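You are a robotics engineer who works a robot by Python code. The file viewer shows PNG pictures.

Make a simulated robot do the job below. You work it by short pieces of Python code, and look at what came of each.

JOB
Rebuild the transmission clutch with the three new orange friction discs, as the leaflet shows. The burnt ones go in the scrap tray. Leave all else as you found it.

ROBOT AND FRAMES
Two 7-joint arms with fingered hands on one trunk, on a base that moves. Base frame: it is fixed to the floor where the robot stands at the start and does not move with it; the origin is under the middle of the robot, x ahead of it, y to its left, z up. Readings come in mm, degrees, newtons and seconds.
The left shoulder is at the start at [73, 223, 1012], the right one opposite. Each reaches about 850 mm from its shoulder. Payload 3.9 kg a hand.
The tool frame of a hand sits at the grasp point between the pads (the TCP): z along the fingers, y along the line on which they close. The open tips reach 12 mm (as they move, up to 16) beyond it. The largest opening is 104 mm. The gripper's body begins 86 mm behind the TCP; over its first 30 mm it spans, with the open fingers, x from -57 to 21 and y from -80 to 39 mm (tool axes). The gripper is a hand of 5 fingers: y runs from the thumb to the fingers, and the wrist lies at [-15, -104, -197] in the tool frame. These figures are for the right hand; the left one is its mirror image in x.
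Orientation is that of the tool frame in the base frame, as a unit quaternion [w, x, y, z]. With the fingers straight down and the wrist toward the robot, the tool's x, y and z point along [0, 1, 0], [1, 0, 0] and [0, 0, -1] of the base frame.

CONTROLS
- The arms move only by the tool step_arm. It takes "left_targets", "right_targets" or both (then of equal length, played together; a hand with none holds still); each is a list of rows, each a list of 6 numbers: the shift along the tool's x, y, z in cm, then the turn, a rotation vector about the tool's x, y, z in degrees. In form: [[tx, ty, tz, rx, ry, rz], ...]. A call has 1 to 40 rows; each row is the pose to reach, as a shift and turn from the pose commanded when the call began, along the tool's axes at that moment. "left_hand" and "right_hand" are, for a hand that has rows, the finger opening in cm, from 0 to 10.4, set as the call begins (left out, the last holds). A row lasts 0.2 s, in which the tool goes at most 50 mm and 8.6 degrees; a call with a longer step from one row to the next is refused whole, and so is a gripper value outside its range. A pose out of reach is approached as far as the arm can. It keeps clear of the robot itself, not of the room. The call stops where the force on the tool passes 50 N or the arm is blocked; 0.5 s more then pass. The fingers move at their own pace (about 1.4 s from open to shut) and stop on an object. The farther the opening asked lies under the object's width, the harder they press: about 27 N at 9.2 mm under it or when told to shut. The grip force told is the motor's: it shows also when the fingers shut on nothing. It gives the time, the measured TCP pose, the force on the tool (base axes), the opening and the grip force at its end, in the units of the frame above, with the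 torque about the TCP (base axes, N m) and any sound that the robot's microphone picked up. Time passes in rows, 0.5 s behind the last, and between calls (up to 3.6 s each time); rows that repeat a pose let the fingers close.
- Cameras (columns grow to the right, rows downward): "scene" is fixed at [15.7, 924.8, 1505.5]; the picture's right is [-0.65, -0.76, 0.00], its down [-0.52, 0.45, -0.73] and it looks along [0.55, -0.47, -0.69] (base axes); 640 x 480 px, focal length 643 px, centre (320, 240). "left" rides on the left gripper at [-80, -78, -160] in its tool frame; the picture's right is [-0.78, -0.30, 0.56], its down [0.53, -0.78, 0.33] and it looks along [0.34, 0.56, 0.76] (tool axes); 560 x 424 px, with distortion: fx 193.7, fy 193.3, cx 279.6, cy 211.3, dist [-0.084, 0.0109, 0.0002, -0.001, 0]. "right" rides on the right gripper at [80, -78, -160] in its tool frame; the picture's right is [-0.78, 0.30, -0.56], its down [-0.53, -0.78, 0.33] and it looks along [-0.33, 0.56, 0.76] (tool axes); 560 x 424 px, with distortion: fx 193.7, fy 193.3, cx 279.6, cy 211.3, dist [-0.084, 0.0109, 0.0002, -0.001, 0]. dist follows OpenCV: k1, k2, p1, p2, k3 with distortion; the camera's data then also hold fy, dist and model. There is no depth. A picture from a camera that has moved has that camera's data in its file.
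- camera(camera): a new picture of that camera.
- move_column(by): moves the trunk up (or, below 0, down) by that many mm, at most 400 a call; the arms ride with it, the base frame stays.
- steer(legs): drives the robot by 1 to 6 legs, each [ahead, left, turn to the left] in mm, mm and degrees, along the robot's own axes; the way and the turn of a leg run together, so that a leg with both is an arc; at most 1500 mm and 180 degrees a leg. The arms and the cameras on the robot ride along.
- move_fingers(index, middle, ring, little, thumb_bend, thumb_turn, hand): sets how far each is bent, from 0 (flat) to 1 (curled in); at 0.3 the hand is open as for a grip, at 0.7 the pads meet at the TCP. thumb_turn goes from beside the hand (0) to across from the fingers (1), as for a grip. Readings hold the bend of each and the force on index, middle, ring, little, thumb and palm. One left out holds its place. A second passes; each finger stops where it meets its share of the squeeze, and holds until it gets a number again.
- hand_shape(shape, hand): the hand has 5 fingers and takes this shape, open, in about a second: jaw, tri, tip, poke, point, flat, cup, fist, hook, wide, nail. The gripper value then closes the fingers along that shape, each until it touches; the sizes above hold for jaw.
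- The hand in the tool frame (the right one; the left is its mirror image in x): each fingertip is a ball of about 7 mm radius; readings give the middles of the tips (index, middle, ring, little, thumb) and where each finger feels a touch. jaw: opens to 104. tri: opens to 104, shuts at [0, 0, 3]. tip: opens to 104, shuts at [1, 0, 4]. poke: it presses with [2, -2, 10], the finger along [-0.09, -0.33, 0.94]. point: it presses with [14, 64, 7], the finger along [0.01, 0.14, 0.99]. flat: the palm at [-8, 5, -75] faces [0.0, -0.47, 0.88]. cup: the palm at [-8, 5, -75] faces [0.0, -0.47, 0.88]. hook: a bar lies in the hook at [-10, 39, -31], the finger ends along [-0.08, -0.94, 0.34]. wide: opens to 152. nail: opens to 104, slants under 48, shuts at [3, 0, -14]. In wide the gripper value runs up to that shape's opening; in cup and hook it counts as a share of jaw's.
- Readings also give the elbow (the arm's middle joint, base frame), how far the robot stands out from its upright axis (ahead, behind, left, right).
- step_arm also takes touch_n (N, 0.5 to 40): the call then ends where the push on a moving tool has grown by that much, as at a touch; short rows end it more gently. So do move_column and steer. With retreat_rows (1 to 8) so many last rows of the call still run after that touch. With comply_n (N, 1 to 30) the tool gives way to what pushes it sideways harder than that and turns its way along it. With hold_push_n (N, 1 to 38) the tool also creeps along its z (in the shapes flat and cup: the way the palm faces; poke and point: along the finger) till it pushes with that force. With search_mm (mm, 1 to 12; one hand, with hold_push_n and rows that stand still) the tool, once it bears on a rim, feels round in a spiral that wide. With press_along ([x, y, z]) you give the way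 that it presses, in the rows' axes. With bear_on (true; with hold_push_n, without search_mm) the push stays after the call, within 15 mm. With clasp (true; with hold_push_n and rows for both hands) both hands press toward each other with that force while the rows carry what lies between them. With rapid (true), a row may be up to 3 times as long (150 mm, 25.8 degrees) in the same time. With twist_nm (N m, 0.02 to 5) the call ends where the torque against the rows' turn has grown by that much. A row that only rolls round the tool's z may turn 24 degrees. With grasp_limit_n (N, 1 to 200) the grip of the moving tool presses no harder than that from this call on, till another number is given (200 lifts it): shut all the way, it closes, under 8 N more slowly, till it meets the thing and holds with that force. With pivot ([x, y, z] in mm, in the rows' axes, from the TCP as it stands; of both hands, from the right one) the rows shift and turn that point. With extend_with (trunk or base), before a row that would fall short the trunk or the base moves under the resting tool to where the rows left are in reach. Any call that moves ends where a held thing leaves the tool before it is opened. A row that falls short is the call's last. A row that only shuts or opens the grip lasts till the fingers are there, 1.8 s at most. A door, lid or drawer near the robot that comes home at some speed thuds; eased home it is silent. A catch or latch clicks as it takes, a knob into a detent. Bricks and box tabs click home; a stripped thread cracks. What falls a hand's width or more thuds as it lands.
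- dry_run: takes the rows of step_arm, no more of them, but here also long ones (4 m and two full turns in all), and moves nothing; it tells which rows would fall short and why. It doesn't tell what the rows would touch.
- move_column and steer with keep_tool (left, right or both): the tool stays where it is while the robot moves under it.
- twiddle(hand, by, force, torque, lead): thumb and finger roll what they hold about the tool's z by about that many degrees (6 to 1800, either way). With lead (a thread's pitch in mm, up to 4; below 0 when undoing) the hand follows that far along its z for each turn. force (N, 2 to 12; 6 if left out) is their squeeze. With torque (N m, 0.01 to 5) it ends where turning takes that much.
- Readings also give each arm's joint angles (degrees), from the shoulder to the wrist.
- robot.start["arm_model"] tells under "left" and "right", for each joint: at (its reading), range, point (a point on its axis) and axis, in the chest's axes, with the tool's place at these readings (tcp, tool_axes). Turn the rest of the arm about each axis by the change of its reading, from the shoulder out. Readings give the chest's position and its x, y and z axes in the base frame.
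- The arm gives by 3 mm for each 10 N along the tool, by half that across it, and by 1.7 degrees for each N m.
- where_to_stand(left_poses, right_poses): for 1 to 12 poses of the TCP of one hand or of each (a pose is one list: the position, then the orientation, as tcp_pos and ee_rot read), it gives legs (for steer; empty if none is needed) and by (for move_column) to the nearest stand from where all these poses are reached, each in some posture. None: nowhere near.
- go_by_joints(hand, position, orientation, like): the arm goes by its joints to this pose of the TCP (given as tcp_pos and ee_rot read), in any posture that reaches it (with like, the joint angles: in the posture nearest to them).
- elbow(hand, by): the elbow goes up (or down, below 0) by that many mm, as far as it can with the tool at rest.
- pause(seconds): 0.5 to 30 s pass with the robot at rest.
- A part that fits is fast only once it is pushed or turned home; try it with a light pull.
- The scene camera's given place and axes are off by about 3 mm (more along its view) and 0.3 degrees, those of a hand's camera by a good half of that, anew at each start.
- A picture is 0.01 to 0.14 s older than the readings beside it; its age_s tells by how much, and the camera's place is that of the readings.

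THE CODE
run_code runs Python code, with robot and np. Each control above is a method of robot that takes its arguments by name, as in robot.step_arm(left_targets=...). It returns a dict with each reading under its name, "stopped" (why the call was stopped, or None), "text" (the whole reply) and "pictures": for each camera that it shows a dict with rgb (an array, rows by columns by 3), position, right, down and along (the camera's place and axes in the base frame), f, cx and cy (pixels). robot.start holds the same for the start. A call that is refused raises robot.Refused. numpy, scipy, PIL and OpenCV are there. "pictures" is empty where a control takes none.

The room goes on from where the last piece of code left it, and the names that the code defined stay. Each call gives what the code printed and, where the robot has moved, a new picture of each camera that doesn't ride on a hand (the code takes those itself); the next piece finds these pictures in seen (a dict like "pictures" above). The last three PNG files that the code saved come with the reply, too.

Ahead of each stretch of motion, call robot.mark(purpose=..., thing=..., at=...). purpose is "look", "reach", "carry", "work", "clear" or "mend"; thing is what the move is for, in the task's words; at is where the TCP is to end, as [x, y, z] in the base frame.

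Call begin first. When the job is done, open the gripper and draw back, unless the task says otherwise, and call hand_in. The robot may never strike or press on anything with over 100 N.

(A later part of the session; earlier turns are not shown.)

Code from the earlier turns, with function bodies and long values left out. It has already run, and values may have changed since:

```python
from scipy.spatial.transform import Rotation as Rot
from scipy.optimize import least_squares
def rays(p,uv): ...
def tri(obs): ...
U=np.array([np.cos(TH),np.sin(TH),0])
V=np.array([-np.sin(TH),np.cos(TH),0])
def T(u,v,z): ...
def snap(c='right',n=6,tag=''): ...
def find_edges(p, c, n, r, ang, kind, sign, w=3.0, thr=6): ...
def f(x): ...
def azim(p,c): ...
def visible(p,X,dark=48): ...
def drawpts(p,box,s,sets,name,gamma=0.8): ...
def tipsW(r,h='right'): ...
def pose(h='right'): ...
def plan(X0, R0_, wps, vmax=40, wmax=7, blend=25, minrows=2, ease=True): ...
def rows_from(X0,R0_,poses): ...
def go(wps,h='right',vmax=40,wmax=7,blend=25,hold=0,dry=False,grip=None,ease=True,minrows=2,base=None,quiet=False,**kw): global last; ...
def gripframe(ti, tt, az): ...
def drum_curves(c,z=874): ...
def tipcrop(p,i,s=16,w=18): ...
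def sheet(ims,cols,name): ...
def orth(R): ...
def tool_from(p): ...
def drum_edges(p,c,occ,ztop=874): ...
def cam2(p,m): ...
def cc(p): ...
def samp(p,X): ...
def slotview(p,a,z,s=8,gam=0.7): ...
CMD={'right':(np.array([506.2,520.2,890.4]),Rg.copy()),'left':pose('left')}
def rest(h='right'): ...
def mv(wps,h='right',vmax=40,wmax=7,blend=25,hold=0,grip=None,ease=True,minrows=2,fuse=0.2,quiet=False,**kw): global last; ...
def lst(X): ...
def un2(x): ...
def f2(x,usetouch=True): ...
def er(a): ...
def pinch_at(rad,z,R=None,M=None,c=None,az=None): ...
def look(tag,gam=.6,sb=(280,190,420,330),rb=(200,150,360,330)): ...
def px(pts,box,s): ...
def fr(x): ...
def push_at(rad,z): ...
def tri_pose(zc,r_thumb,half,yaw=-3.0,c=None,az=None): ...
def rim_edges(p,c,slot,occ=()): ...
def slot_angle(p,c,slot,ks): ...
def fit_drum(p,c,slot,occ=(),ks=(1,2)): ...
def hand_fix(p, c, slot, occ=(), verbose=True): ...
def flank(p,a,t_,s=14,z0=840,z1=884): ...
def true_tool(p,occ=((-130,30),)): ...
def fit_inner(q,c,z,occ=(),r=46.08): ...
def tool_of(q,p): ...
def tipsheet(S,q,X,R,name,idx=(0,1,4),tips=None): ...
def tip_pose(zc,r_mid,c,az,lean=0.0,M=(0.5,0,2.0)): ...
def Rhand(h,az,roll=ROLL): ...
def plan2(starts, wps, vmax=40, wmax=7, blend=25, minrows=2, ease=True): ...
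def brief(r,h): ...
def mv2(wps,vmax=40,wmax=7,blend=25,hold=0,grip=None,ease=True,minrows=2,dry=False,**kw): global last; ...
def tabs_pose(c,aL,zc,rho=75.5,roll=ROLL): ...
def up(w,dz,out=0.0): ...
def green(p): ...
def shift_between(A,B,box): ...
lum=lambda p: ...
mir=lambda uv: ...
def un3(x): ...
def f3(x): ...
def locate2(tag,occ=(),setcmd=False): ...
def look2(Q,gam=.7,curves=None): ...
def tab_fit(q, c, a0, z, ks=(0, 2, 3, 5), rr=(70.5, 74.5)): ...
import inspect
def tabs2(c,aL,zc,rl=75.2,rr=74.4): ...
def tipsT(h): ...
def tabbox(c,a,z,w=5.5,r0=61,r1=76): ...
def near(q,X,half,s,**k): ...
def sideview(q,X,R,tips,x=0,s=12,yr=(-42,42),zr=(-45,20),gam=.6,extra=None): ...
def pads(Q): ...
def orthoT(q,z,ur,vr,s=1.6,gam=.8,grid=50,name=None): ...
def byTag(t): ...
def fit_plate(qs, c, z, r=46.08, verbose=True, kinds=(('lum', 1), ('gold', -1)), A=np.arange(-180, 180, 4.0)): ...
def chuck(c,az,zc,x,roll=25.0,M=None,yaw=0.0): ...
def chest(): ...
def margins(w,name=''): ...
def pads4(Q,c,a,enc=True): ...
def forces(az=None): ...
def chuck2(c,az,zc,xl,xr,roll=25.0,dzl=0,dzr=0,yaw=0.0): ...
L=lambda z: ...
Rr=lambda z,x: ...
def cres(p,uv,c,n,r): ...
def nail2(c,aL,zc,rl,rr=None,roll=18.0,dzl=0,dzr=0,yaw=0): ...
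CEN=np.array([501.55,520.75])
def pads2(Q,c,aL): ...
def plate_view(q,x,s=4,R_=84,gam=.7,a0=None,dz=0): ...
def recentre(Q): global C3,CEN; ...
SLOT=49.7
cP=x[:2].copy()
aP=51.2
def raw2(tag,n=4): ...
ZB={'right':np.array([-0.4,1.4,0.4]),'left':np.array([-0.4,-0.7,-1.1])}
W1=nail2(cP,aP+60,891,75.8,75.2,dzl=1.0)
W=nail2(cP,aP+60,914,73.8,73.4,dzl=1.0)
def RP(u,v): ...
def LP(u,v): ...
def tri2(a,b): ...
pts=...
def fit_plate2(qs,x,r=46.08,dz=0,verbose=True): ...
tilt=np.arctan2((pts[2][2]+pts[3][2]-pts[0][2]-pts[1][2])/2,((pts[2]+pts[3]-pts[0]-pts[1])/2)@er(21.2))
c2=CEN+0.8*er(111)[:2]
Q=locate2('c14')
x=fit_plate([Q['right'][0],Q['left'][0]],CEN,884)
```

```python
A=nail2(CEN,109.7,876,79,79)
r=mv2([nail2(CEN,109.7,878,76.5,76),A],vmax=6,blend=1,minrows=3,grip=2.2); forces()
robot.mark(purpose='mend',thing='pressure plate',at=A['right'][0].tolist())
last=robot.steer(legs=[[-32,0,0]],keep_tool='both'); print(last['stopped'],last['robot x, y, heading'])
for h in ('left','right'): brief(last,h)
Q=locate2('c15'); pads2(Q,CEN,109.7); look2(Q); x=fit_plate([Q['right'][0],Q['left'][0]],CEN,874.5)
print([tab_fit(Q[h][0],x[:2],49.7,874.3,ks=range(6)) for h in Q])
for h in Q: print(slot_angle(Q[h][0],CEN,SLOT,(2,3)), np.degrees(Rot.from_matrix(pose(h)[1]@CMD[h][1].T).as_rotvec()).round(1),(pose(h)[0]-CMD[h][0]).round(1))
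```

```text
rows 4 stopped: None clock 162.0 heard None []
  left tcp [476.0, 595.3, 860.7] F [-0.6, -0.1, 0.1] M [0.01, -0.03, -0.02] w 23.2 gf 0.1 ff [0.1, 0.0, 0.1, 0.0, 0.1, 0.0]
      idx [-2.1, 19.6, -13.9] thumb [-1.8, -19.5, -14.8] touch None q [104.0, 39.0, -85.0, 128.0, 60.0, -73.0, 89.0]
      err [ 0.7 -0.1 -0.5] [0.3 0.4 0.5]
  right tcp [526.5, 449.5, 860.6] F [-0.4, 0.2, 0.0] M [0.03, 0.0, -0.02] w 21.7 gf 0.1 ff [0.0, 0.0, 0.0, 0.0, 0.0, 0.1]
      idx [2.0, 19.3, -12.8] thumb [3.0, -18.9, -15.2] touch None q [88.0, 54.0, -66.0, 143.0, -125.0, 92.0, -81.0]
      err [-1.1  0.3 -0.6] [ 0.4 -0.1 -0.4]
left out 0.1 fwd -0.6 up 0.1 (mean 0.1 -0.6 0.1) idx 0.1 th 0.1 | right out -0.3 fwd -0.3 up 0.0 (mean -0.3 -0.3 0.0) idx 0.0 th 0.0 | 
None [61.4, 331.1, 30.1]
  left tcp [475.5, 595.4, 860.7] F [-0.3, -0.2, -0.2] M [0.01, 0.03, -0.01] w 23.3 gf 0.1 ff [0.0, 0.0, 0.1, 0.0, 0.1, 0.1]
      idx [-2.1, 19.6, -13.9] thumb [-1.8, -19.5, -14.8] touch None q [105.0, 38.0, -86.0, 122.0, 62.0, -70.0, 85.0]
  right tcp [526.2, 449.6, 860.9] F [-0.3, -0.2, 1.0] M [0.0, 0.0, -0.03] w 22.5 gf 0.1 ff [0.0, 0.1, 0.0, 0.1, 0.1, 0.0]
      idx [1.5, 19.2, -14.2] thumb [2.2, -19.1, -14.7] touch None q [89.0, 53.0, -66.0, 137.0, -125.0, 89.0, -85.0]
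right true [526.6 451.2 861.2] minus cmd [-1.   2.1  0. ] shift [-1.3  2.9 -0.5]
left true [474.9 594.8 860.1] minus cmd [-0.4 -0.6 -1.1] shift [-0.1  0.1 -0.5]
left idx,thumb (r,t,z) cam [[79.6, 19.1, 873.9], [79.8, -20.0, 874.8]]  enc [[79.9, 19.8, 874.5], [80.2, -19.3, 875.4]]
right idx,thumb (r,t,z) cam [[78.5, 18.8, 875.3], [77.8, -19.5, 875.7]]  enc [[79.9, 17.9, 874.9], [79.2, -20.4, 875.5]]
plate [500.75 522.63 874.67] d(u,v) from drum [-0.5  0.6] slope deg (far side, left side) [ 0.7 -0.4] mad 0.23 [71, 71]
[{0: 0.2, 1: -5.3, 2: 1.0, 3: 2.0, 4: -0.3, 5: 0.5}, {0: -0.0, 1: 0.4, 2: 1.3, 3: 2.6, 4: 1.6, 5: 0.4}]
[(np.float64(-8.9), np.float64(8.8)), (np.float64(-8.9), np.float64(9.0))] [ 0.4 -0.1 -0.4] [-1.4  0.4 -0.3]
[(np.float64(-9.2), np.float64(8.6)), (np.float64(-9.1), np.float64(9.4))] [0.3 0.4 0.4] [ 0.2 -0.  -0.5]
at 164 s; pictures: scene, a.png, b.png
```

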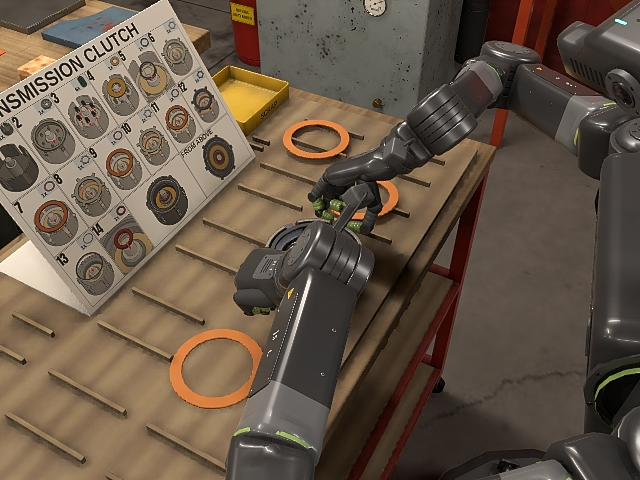

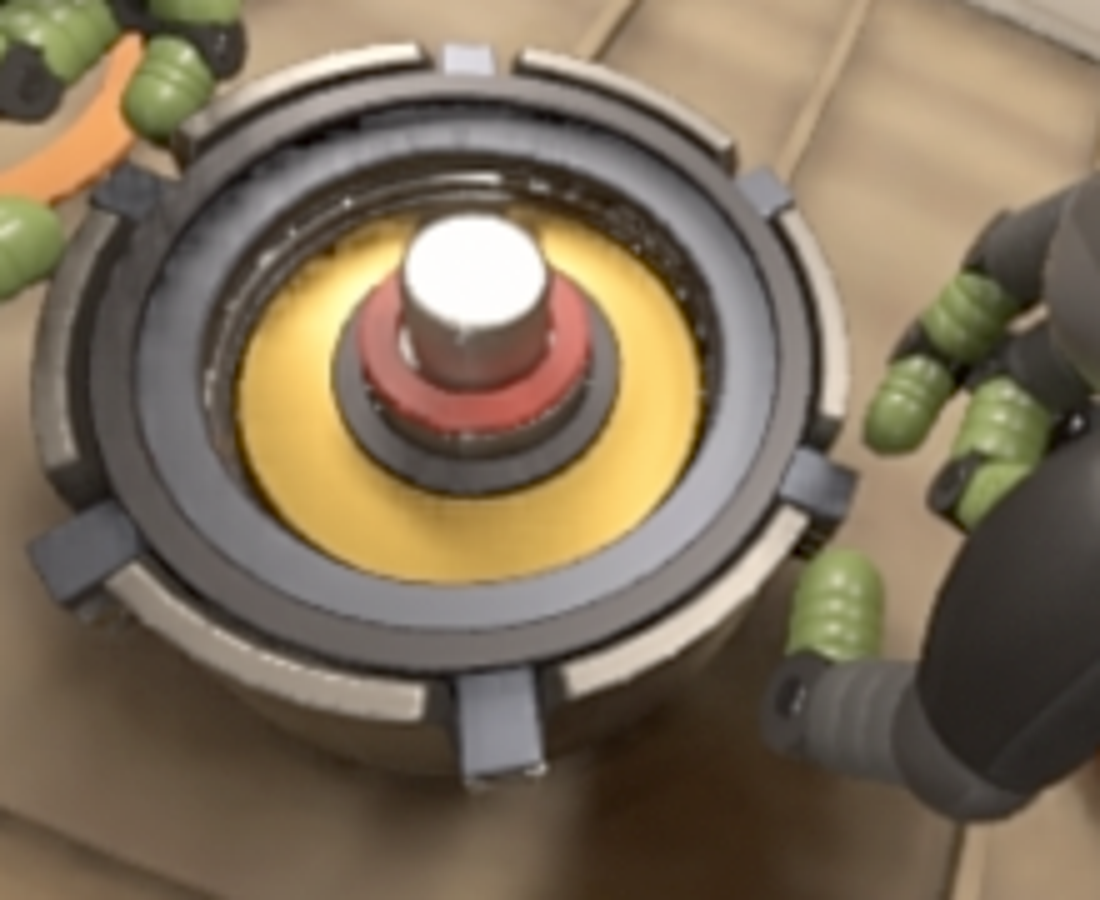

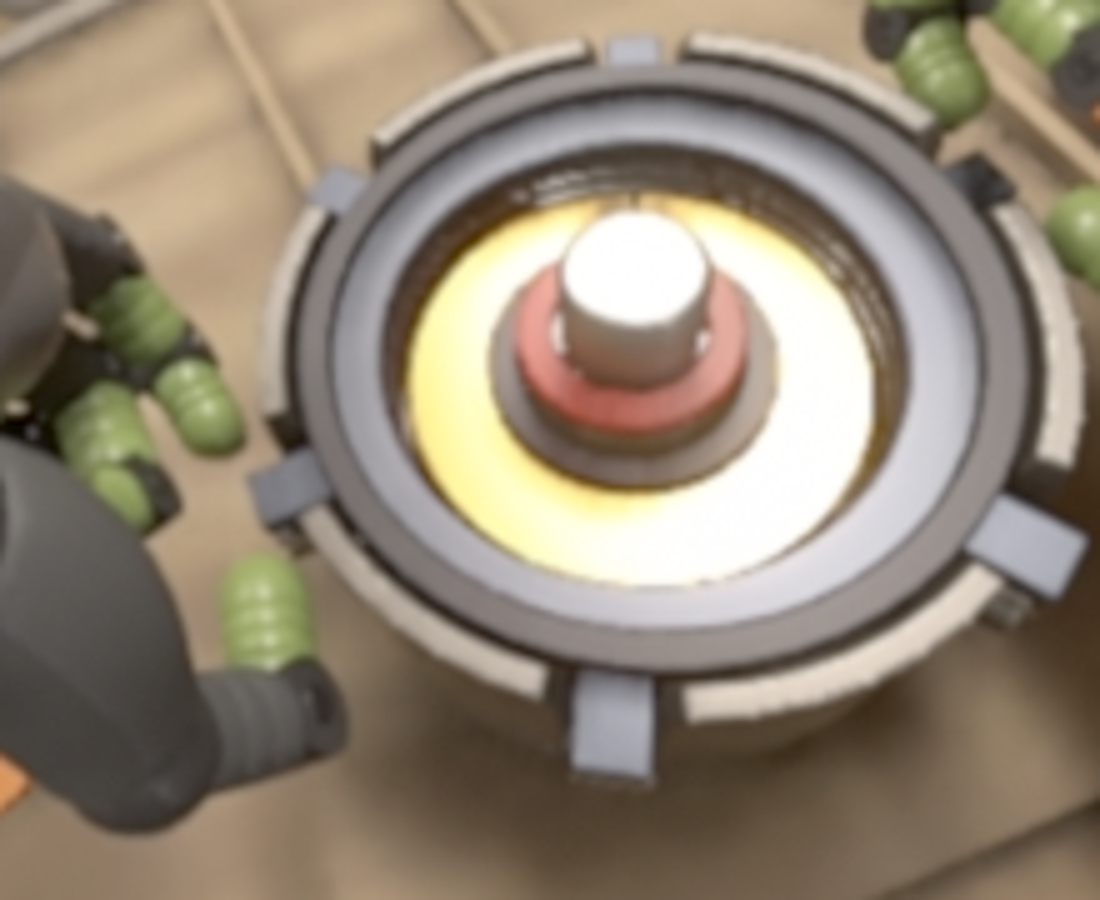

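```python
cP=x[:2].copy(); aP=50.4
A=nail2(cP,aP+60,872.6,87.5,88.5)
robot.mark(purpose='reach',thing='pressure plate',at=A['right'][0].tolist())
r=mv2([A],vmax=8,minrows=2)
r=mv2([A],minrows=1,ease=False,grip=0.0,grasp_limit_n=3)
Q=locate2('d1'); pads2(Q,cP,aP+60); look2(Q)
```

```text
rows 2 stopped: None clock 164.4 heard None []
  left tcp [469.8, 603.0, 855.8] F [0.3, 0.6, -0.7] M [-0.04, 0.02, 0.0] w 23.3 gf 0.0 ff [0.0, 0.0, 0.1, 0.1, 0.0, 0.0]
      idx [-2.1, 19.6, -13.9] thumb [-1.8, -19.5, -14.8] touch None q [104.0, 40.0, -86.0, 123.0, 61.0, -70.0, 84.0]
      err [-0.9 -0.4 -2. ] [0.3 0.4 0.2]
  right tcp [531.0, 442.8, 857.3] F [0.6, 0.4, 0.6] M [-0.01, 0.0, 0.01] w 22.5 gf 0.0 ff [0.0, 0.0, 0.0, 0.0, 0.0, 0.1]
      idx [1.5, 19.2, -14.2] thumb [2.2, -19.1, -14.7] touch None q [88.0, 55.0, -66.0, 137.0, -125.0, 87.0, -87.0]
      err [-0.1  1.9 -0.5] [ 0.3 -0.  -0.5]
rows 1 stopped: None clock 166.2 heard None []
  left tcp [469.9, 602.8, 856.0] F [-0.05, -0.12, -0.15] M [0.04, -0.02, 0.01] w 0.1 gf 3.3 ff [0.0, 0.0, 0.0, 0.1, 0.0, 0.0]
      idx [-4.2, 5.0, -12.8] thumb [-2.1, -7.5, -15.2] touch None q [104.0, 40.0, -86.0, 123.0, 61.0, -70.0, 84.0]
      err [-0.8 -0.6 -1.8] [0.3 0.4 0.2]
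  right tcp [531.1, 443.0, 857.5] F [0.2, -0.02, 0.27] M [0.02, 0.02, 0.01] w 0.1 gf 3.1 ff [0.0, 0.0, 0.1, 0.0, 0.0, 0.1]
      idx [4.1, 4.0, -14.5] thumb [3.4, -6.3, -14.9] touch None q [88.0, 55.0, -66.0, 137.0, -125.0, 87.0, -87.0]
      err [-0.   2.1 -0.3] [ 0.3 -0.  -0.5]
right true [529.4 443.4 857.3] minus cmd [-1.7  2.4 -0.5] shift [-0.8  1.9 -0.2]
left true [470.8 602.2 856.4] minus cmd [ 0.1 -1.2 -1.4] shift [-1.2 -0.4  1.2]
left idx,thumb (r,t,z) cam [[84.9, 4.7, 869.9], [87.6, -7.8, 871.6]]  enc [[85.8, 4.1, 869.4], [88.4, -8.4, 871.2]]
right idx,thumb (r,t,z) cam [[85.0, 3.2, 872.3], [85.7, -7.1, 872.5]]  enc [[85.9, 4.6, 872.6], [86.6, -5.7, 872.7]]
at 166 s; pictures: scene, a.png, b.png
```

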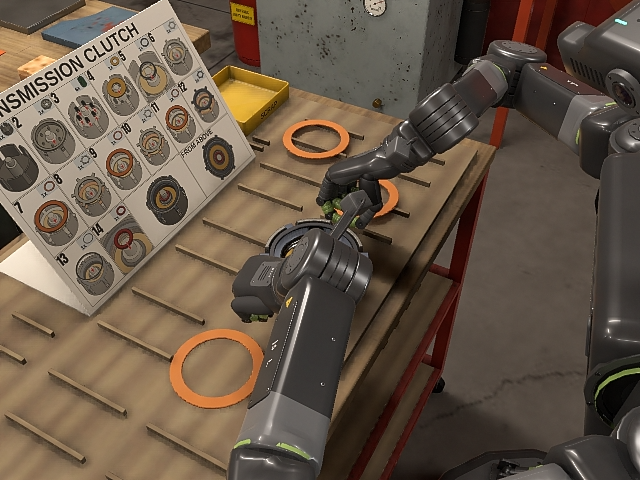

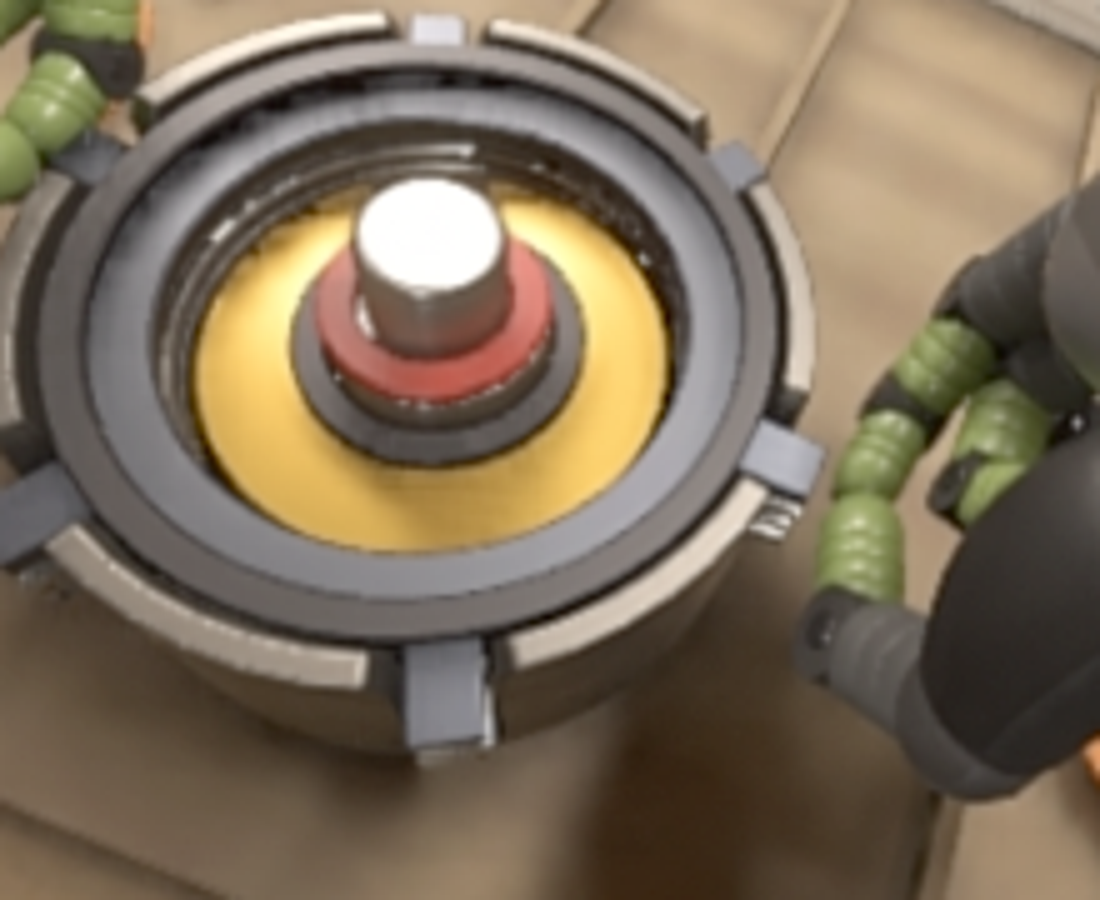

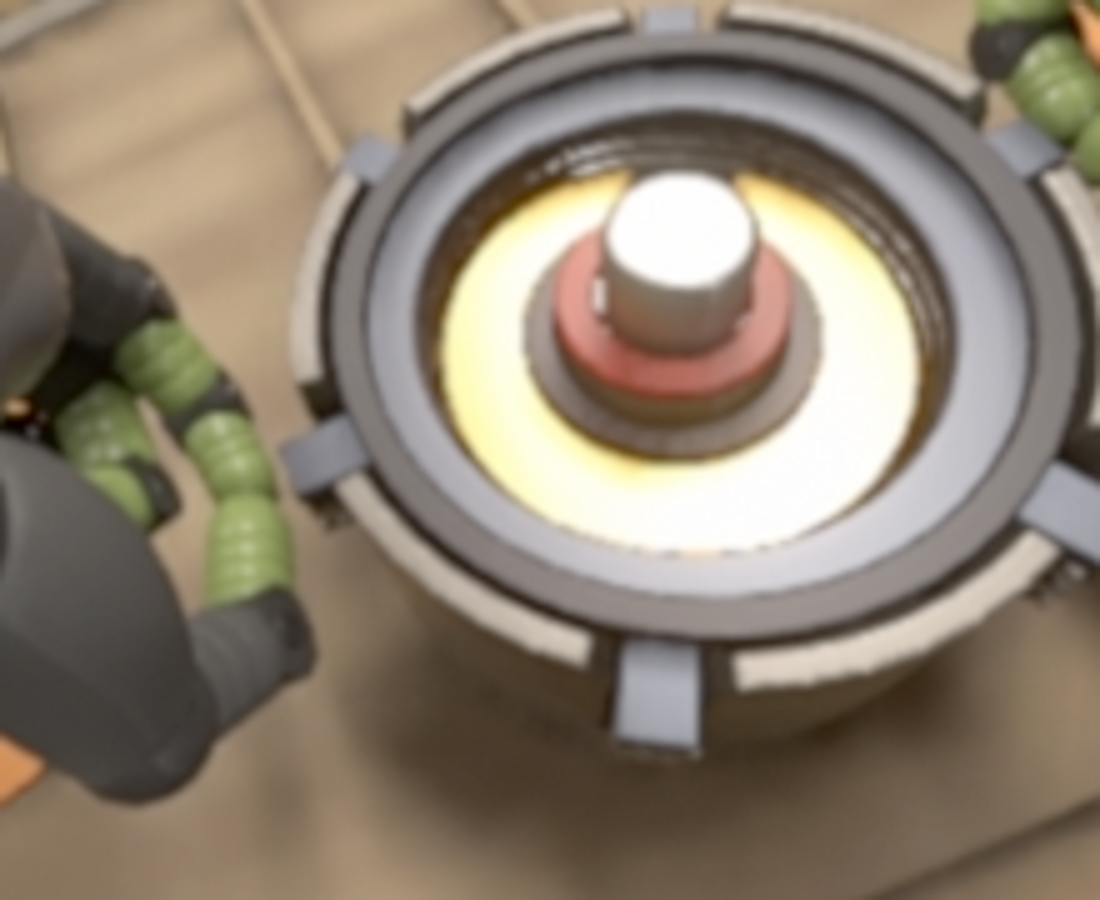

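```python
c1=cP+1.3*er(20.4)[:2]
G=nail2(c1,aP+60,872.4,76.6,78.0,dzl=1.7)
robot.mark(purpose='reach',thing='pressure plate',at=G['right'][0].tolist())
r=mv2([nail2(c1,aP+60,872.4,85,86.5,dzl=1.9),G],vmax=4,blend=0.5,minrows=3)
forces()
Q=locate2('d2'); pads2(Q,cP,aP+60); look2(Q); x=fit_plate([Q['right'][0],Q['left'][0]],cP,874.5)
```

```text
rows 5 stopped: None clock 167.6 heard None []
  left tcp [474.8, 598.7, 857.5] F [-5.1, 13.5, -0.4] M [-0.19, -0.06, 0.01] w 0.1 gf 2.7 ff [13.6, 0.0, 0.0, 0.1, 5.4, 0.0]
      idx [-4.0, 4.0, -13.6] thumb [-1.2, -6.7, -16.8] touch [[-7.8, 2.6, -12.8], None, None, None, [-4.5, -1.5, -11.0]] q [104.0, 38.0, -86.0, 122.0, 61.0, -70.0, 85.0]
      err [-0.9  5.1 -1.8] [0.4 0.5 0.8]
  right tcp [529.9, 449.0, 857.4] F [4.5, -12.9, -0.6] M [0.16, 0.1, -0.03] w 0.1 gf 3.1 ff [13.9, 0.0, 0.1, 0.1, 4.4, 0.0]
      idx [4.1, 4.0, -14.5] thumb [2.2, -6.3, -15.1] touch [[8.0, 1.5, -13.4], None, None, None, [6.4, -4.0, -13.8]] q [88.0, 53.0, -66.0, 136.0, -126.0, 88.0, -86.0]
      err [ 1.2 -2.2 -0.2] [ 0.3 -0.1 -1. ]
left out 14.4 fwd -0.1 up -0.4 (mean 14.4 -0.1 -0.4) idx 13.6 th 5.4 | right out 13.7 fwd -0.3 up -0.6 (mean 13.7 -0.3 -0.6) idx 13.9 th 4.4 | 
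right true [530.1 449.5 857.7] minus cmd [ 1.4 -1.7  0.1] shift [-1.  2.  2.]
left true [475.5 598.6 858.1] minus cmd [-0.3  5.  -1.2] shift [-1.9 -0.5 -1.3]
left idx,thumb (r,t,z) cam [[80.4, 6.8, 872.3], [83.8, -3.9, 874.5]]  enc [[80.7, 6.3, 871.7], [84.2, -4.5, 873.9]]
right idx,thumb (r,t,z) cam [[79.5, 6.0, 872.8], [81.3, -4.4, 872.7]]  enc [[79.9, 5.6, 872.5], [81.7, -4.7, 872.4]]
plate [501.55 523.09 874.67] d(u,v) from drum [0.4 0.7] slope deg (far side, left side) [ 0.6 -0.5] mad 0.25 [73, 70]
at 168 s; pictures: scene, a.png, b.png
```

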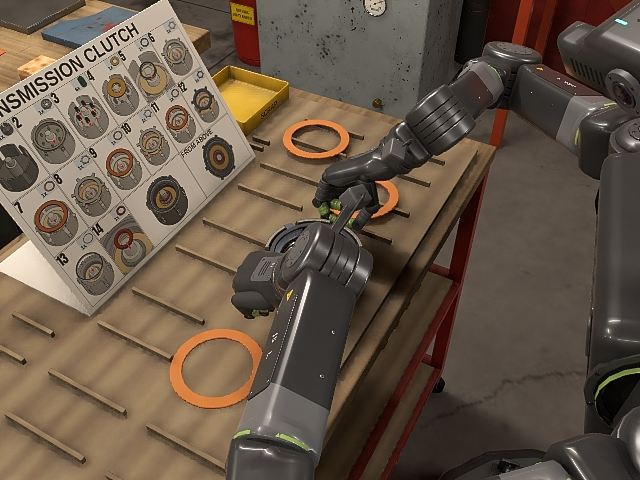

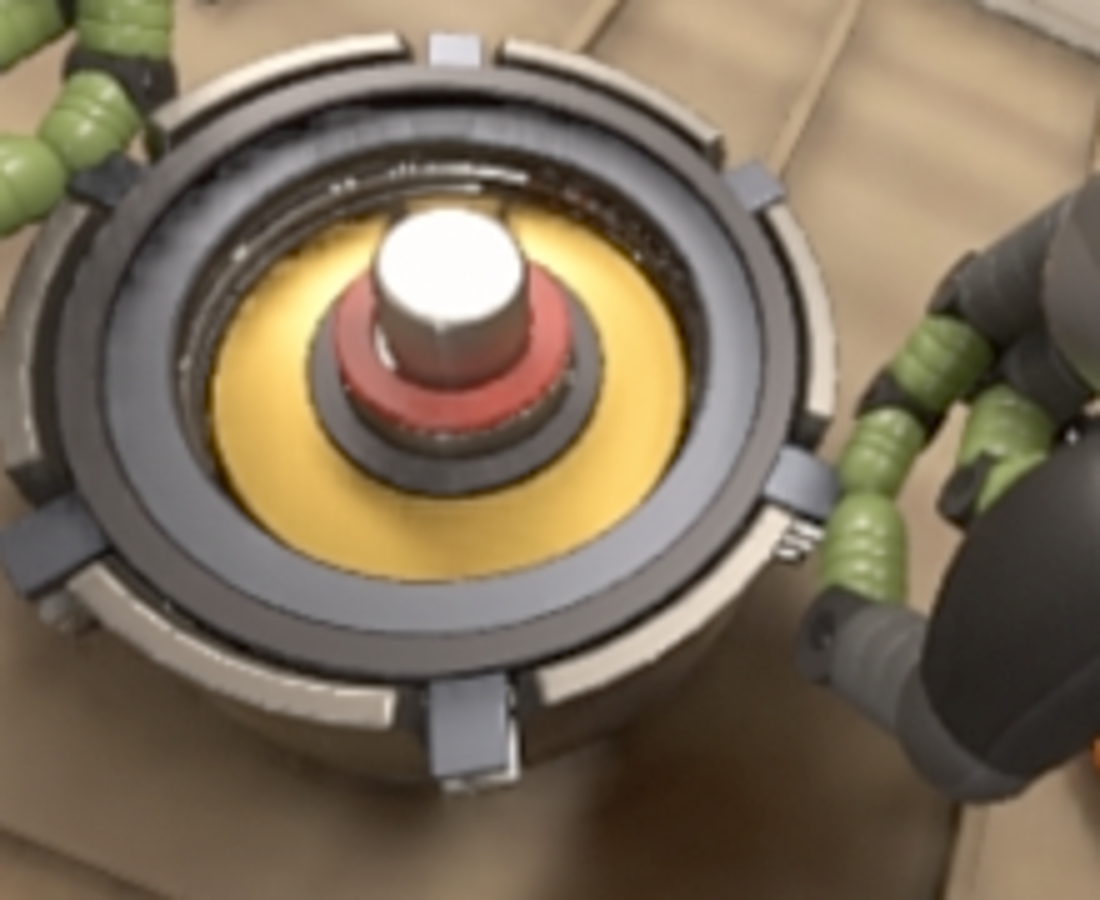

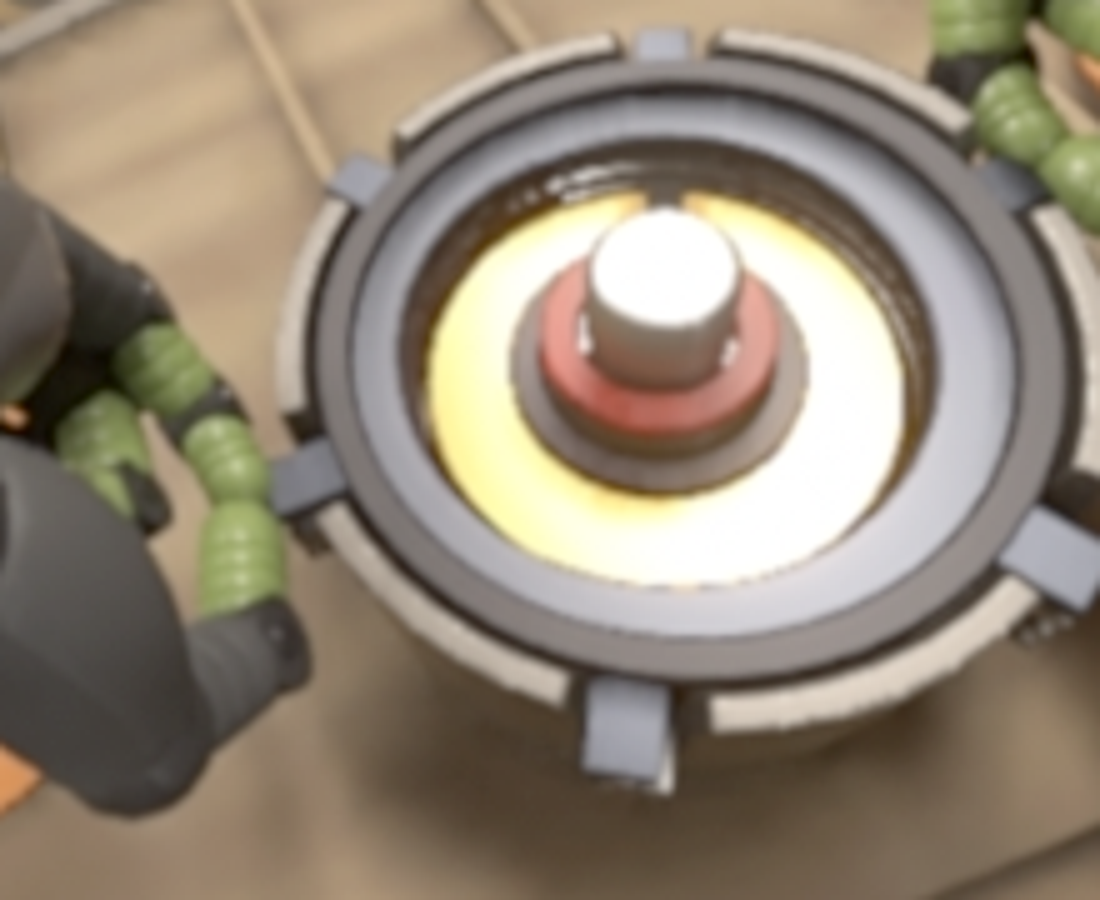

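```python
G1=nail2(c1,aP+60,872.3,78.2,79.4,dzl=1.0); W=up(G1,10)
robot.mark(purpose='carry',thing='pressure plate with the snap ring',at=W['right'][0].tolist())
r=mv2([G1,W],vmax=4,blend=0.5,minrows=3)
forces()
Q=raw2('d3'); pads2(Q,cP,aP+60); x=fit_plate([Q['right'][0],Q['left'][0]],cP,883); Qa=Q
last=robot.pause(seconds=1.0); forces()
for h in ('left','right'): brief(last,h)
Q=raw2('d4'); pads2(Q,cP,aP+60); look2(Q); x=fit_plate([Q['right'][0],Q['left'][0]],cP,883)
```

```text
rows 5 stopped: None clock 168.9 heard None []
  left tcp [473.0, 596.8, 866.3] F [-3.3, 8.8, -1.5] M [-0.08, -0.06, 0.03] w 0.1 gf 3.0 ff [11.1, 0.0, 0.1, 0.1, 0.1, 0.1]
      idx [-4.0, 4.0, -13.6] thumb [-1.1, -7.2, -14.2] touch [[-7.4, 3.0, -12.2], None, None, None, None] q [105.0, 38.0, -85.0, 122.0, 62.0, -71.0, 85.0]
      err [-2.2  1.7 -2.2] [0.3 0.7 0.6]
  right tcp [530.5, 447.0, 866.3] F [2.6, -8.9, -2.4] M [0.13, 0.04, -0.02] w 0.1 gf 2.8 ff [10.4, 0.0, 0.0, 0.0, 0.0, 0.0]
      idx [3.9, 5.0, -12.6] thumb [2.2, -6.3, -15.1] touch [[6.9, 2.1, -12.5], None, None, None, None] q [89.0, 53.0, -66.0, 136.0, -124.0, 89.0, -86.0]
      err [ 1.3 -2.9 -1.2] [ 0.3 -0.1 -0.8]
left out 9.4 fwd -0.0 up -1.5 (mean 9.4 -0.0 -1.5) idx 11.1 th 0.1 | right out 9.2 fwd -0.7 up -2.4 (mean 9.2 -0.7 -2.4) idx 10.4 th 0.0 | 
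left idx,thumb (r,t,z) cam [[80.2, 6.6, 880.1], [83.0, -4.7, 879.9]]  enc [[79.5, 4.0, 880.4], [82.3, -7.3, 880.2]]
right idx,thumb (r,t,z) cam [[80.7, 5.8, 880.0], [82.9, -5.5, 881.8]]  enc [[81.6, 6.5, 879.5], [83.8, -4.9, 881.3]]
plate [501.7  521.76 881.11] d(u,v) from drum [ 0.  -0.6] slope deg (far side, left side) [ 2.1 -0.5] mad 0.36 [73, 69]
left out 9.7 fwd -0.2 up -2.0 (mean 9.6 0.0 -2.0) idx 11.1 th 0.0 | right out 10.0 fwd 0.5 up -2.1 (mean 10.1 0.0 -1.8) idx 10.6 th 0.0 | 
  left tcp [473.1, 596.8, 866.4] F [-3.33, 9.05, -2.03] M [-0.11, -0.06, 0.02] w 0.1 gf 2.8 ff [11.1, 0.0, 0.1, 0.0, 0.0, 0.0]
      idx [-4.0, 4.0, -13.6] thumb [-1.1, -7.2, -14.2] touch [[-7.1, 3.0, -12.0], None, None, None, None] q [105.0, 38.0, -85.0, 122.0, 62.0, -71.0, 85.0]
  right tcp [530.5, 447.0, 866.3] F [3.53, -9.46, -1.82] M [0.15, 0.05, -0.05] w 0.1 gf 2.8 ff [10.6, 0.1, 0.0, 0.1, 0.0, 0.0]
      idx [3.9, 5.0, -12.6] thumb [2.2, -6.3, -15.1] touch [[6.9, 2.4, -12.6], None, None, None, None] q [89.0, 53.0, -66.0, 136.0, -124.0, 89.0, -86.0]
left idx,thumb (r,t,z) cam [[80.1, 6.6, 880.2], [82.9, -4.6, 880.0]]  enc [[79.5, 4.1, 880.5], [82.3, -7.2, 880.3]]
right idx,thumb (r,t,z) cam [[80.7, 5.9, 879.9], [82.9, -5.5, 881.7]]  enc [[81.6, 6.5, 879.5], [83.8, -4.9, 881.3]]
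plate [501.65 521.83 881.24] d(u,v) from drum [-0.  -0.5] slope deg (far side, left side) [ 2.1 -0.2] mad 0.34 [73, 66]
at 170 s; pictures: scene, a.png, b.png
```

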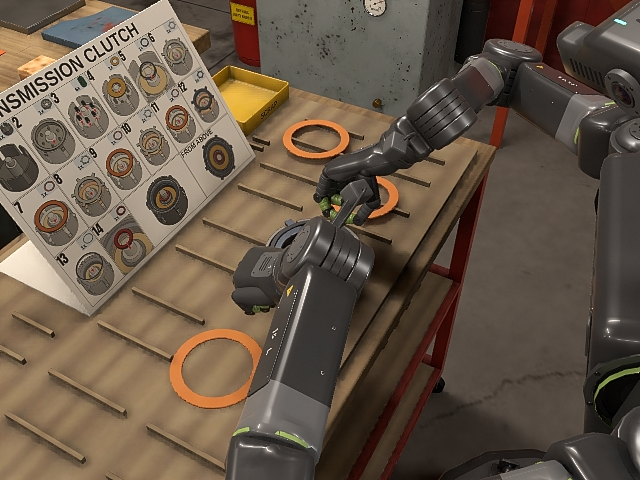

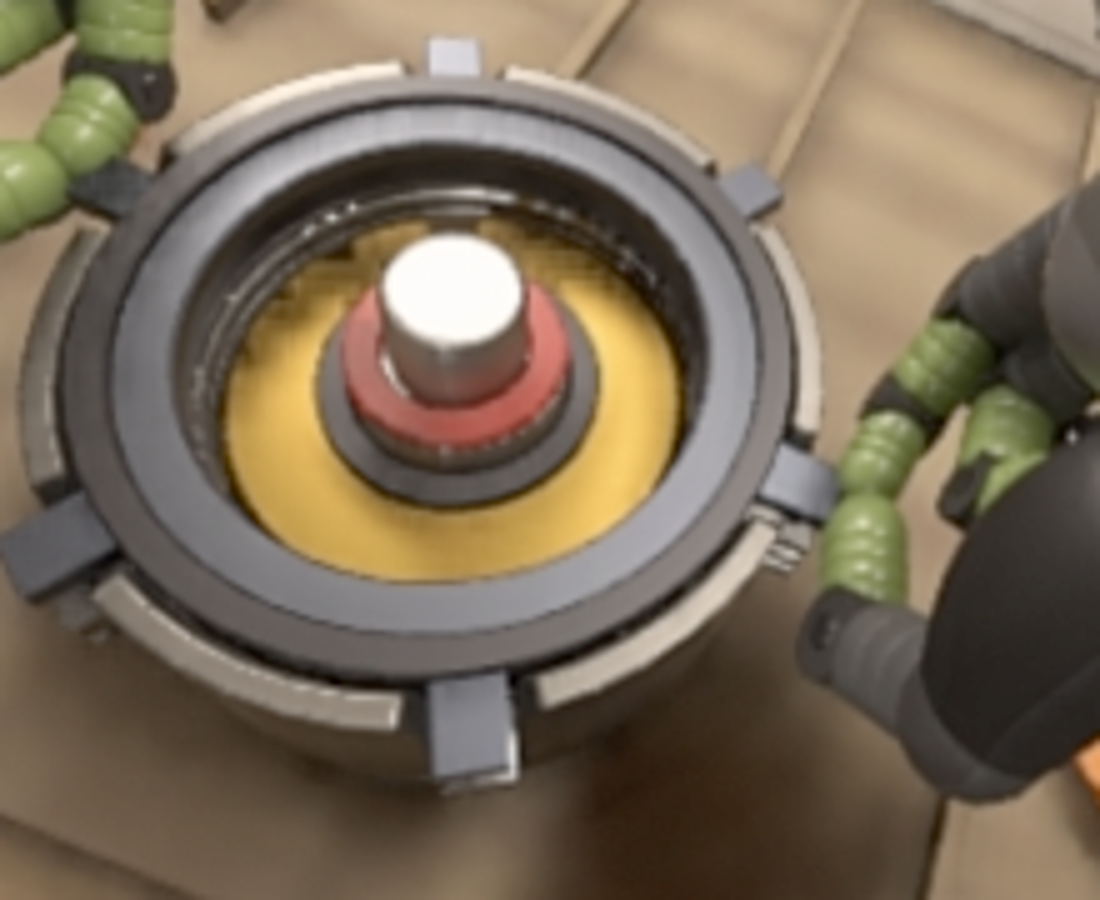

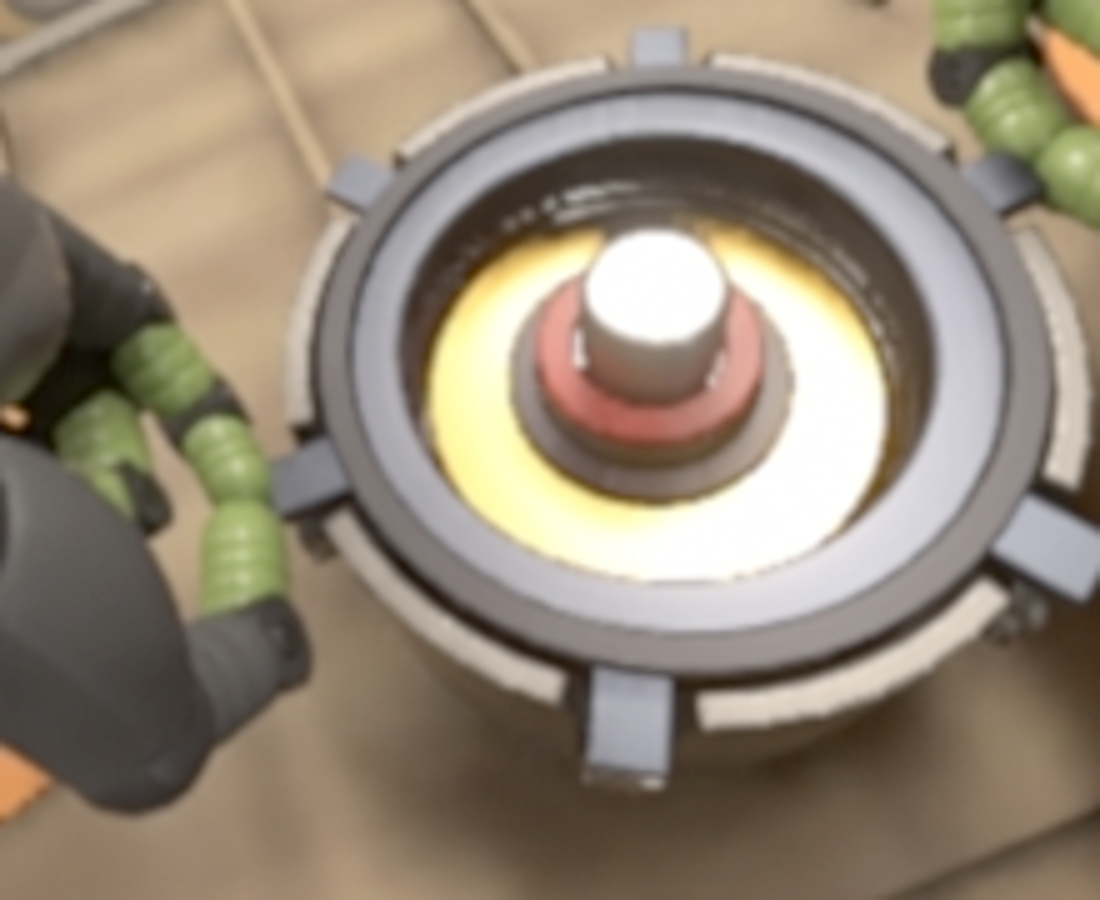

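```python
import time
from PIL import Image
for c in ['scene','left','right']:
    p=robot.camera(camera=c)['pictures'][c]
    im=Image.fromarray(p['rgb']); im=im.resize((im.width*2,im.height*2),Image.LANCZOS); im.save(f'now_{c}.png')
```

```text
at 170 s; pictures: now_scene.png, now_left.png, now_right.png
```

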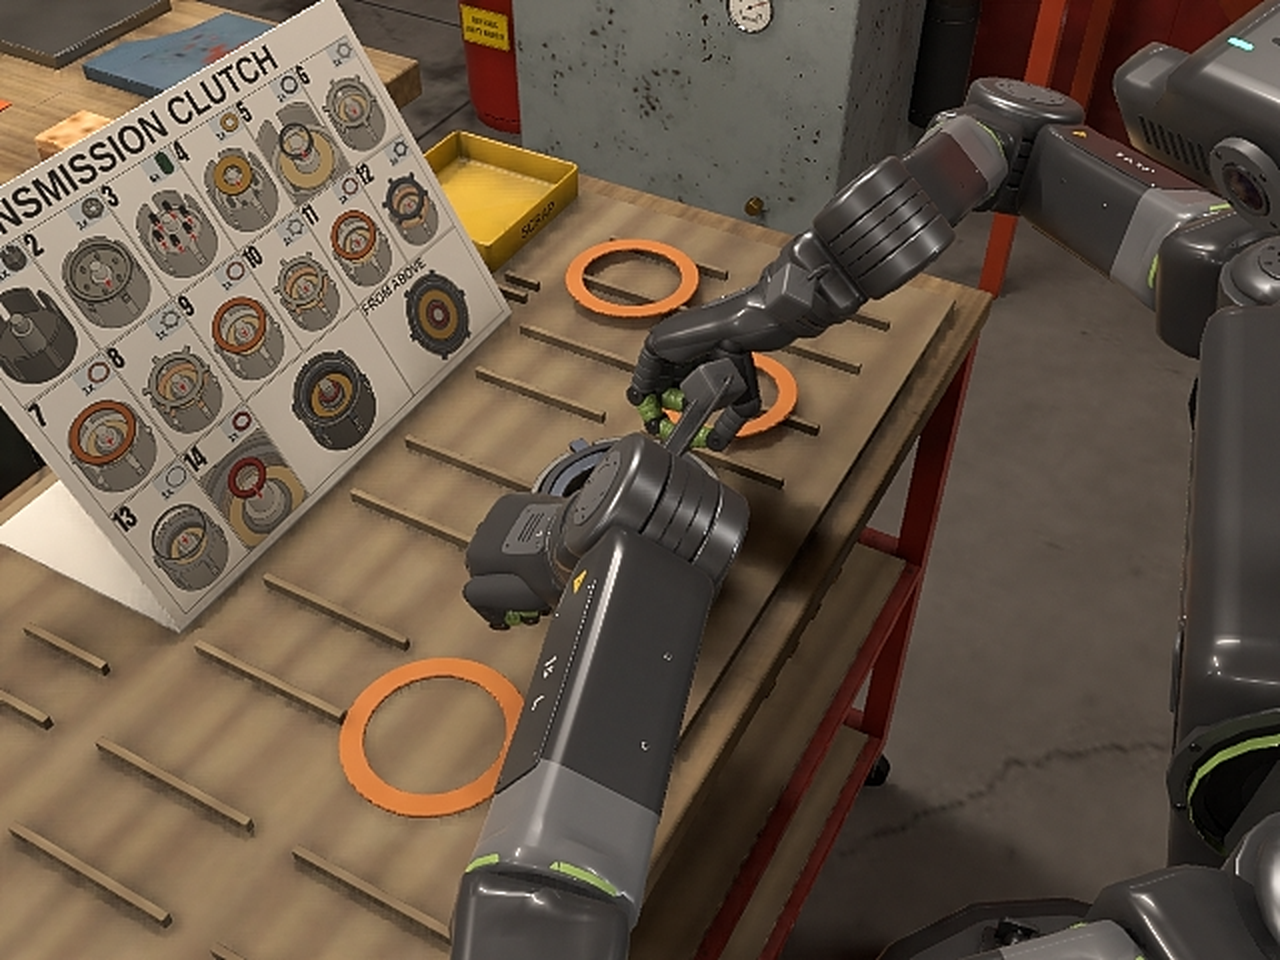

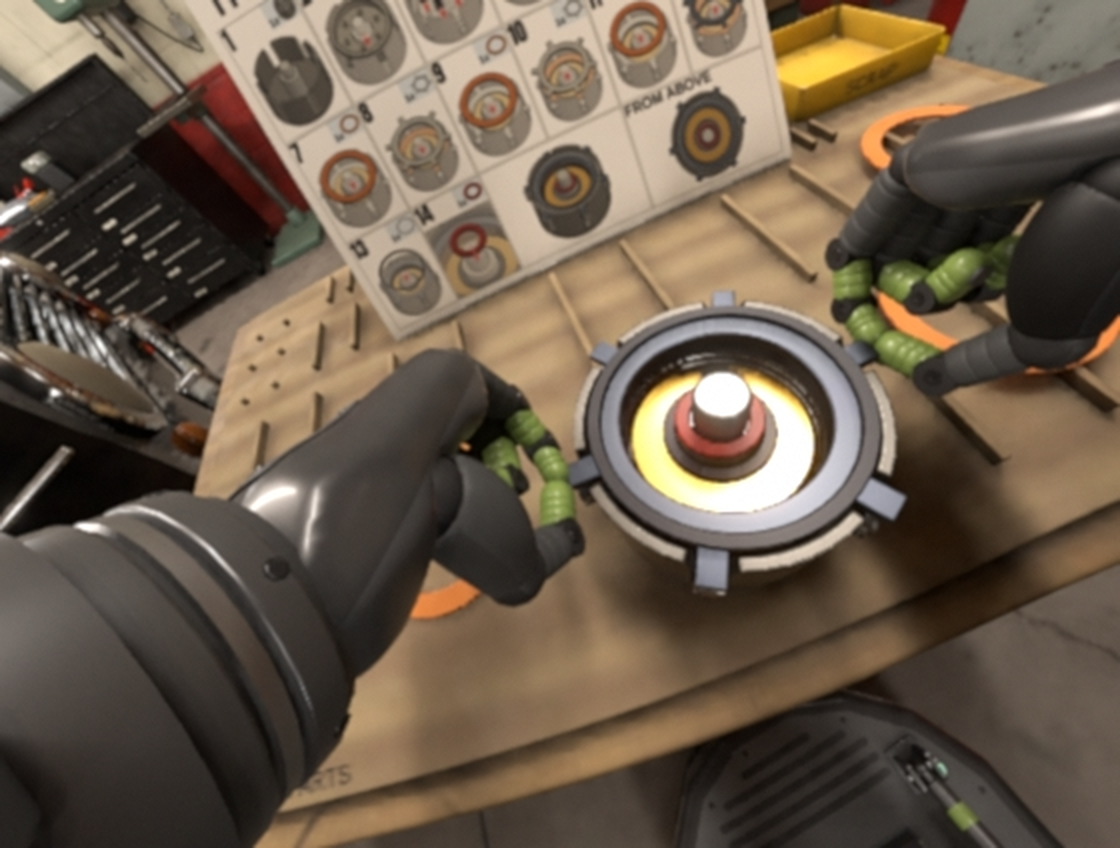

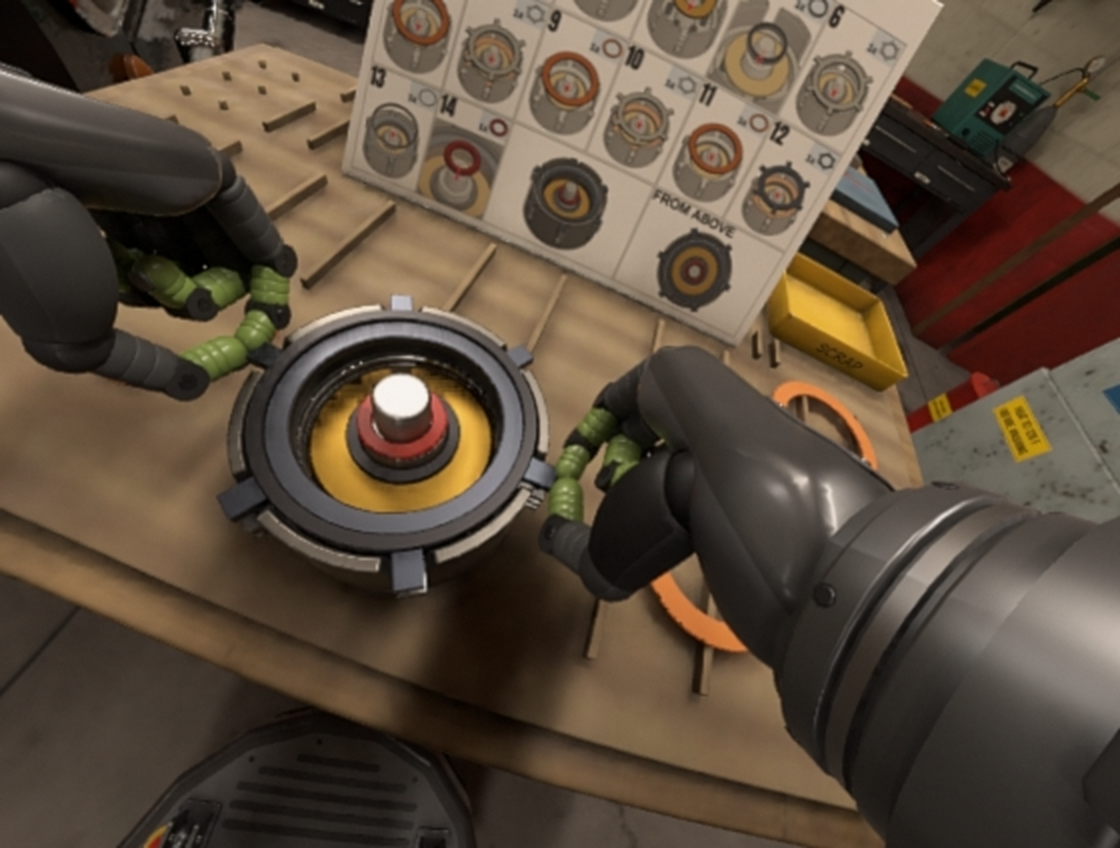

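```python
print(CMD, W, c1, cP)
cpos,cR=chest()
for nm,uv in (('P',(820,478)),('S2',(814,308)),('S3',(814,139)),('S1',(655,640))):
    c=T(uv[0],uv[1],0)[:2]
    margins(nail2(c,111,825,78.2,79.4),nm)
    margins(nail2(c,111,914,78.2,79.4),nm+' hi')
print((np.r_[CEN,0]@U),(np.r_[CEN,0]@V))
```

```text
{'right': (array([529.18, 449.92, 867.49]), array([[-0.33,  0.94, -0.11],
       [ 0.89,  0.35,  0.29],
       [ 0.31,  0.  , -0.95]])), 'left': (array([475.18, 595.12, 868.49]), array([[-0.33,  0.94,  0.11],
       [ 0.89,  0.35, -0.29],
       [-0.31,  0.  , -0.95]]))} {'left': (array([475.18, 595.12, 868.49]), array([[-0.33,  0.94,  0.11],
       [ 0.89,  0.35, -0.29],
       [-0.31,  0.  , -0.95]])), 'right': (array([529.18, 449.92, 867.49]), array([[-0.33,  0.94, -0.11],
       [ 0.89,  0.35,  0.29],
       [ 0.31,  0.  , -0.95]]))} [501.97 523.08] [500.75 522.63]
P l q[95, 41, -80, 79, 79, -53, 36] err 0.0 margin 62(j6) | r q[91, 18, -75, 84, -134, 74, -99] err 0.0 margin 30(j5)
P hi l q[102, 40, -75, 78, 82, -63, 35] err 0.0 margin 52(j6) | r q[99, 17, -71, 83, -127, 81, -102] err 0.0 margin 34(j6)
S2 l q[99, 24, -87, 84, 64, -56, 63] err 0.0 margin 47(j2) | r q[86, 45, -70, 102, -127, 69, -108] err 0.0 margin 37(j5)
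S2 hi l q[106, 23, -82, 82, 72, -64, 59] err 0.0 margin 46(j2) | r q[94, 43, -65, 100, -120, 79, -112] err 0.0 margin 36(j6)
S3 l q[100, -1, -89, 69, 59, -59, 75] err 0.0 margin 22(j2) | r q[80, 68, -64, 101, -111, 58, -130] err 0.0 margin 42(j7)
S3 hi l q[108, -1, -84, 68, 66, -66, 70] err 0.0 margin 22(j2) | r q[88, 65, -58, 100, -106, 71, -133] err 0.0 margin 39(j7)
S1 l q[94, 78, -83, 101, 96, -49, 16] err 0.0 margin 43(j4) | r q[92, -8, -82, 86, -142, 90, -76] err 0.0 margin 15(j2)
S1 hi l q[101, 77, -76, 99, 98, -63, 19] err 0.0 margin 45(j4) | r q[102, -9, -76, 85, -132, 94, -78] err 0.0 margin 14(j2)
655.3281223186957 307.89456521213265
at 170 s; pictures: none, as the robot has not moved
```

```python
W1=up(W,32)
robot.mark(purpose='carry',thing='pressure plate with the snap ring',at=W1['right'][0].round(0).tolist())
r=mv2([W1],vmax=6,hold=0)
forces()
Q=raw2('lift1')
x=fit_plate([Q['left'][0],Q['right'][0]],[501.65,521.8],913.2)
for c in ['left','right']:
    p=Q[c][3]
    im=Image.fromarray(np.asarray(p['rgb']).astype(np.uint8)); im=im.resize((im.width*2,im.height*2),Image.LANCZOS); im.save(f'now_{c}.png')
```

```text
rows 8 stopped: None clock 171.7 heard None []
  left tcp [474.2, 597.4, 898.0] F [-4.0, 10.2, -2.3] M [-0.12, -0.02, 0.04] w 0.1 gf 3.1 ff [11.1, 0.0, 0.0, 0.0, 0.0, 0.0]
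      idx [-4.0, 4.0, -13.6] thumb [-1.1, -7.2, -14.2] touch [[-6.7, 3.3, -12.9], None, None, None, None] q [108.0, 38.0, -82.0, 121.0, 68.0, -74.0, 83.0]
      err [-1.   2.3 -2.5] [0.3 0.6 0.8]
  right tcp [530.5, 446.9, 897.7] F [3.6, -8.4, -1.7] M [0.13, 0.04, -0.02] w 0.1 gf 3.0 ff [10.3, 0.0, 0.0, 0.1, 0.0, 0.0]
      idx [3.9, 5.0, -12.6] thumb [2.1, -8.0, -14.2] touch [[7.5, 1.7, -12.6], None, None, None, None] q [93.0, 52.0, -63.0, 135.0, -118.0, 92.0, -87.0]
      err [ 1.3 -3.  -1.8] [ 0.1  0.1 -0.9]
left out 11.0 fwd -0.2 up -2.3 (mean 11.0 -0.2 -2.3) idx 11.1 th 0.0 | right out 9.1 fwd 0.4 up -1.7 (mean 9.1 0.4 -1.7) idx 10.3 th 0.0 | 
plate [501.04 522.37 912.8 ] d(u,v) from drum [-0.4  0.2] slope deg (far side, left side) [ 0.7 -0.1] mad 0.25 [69, 70]
at 172 s; pictures: scene, now_left.png, now_right.png
```

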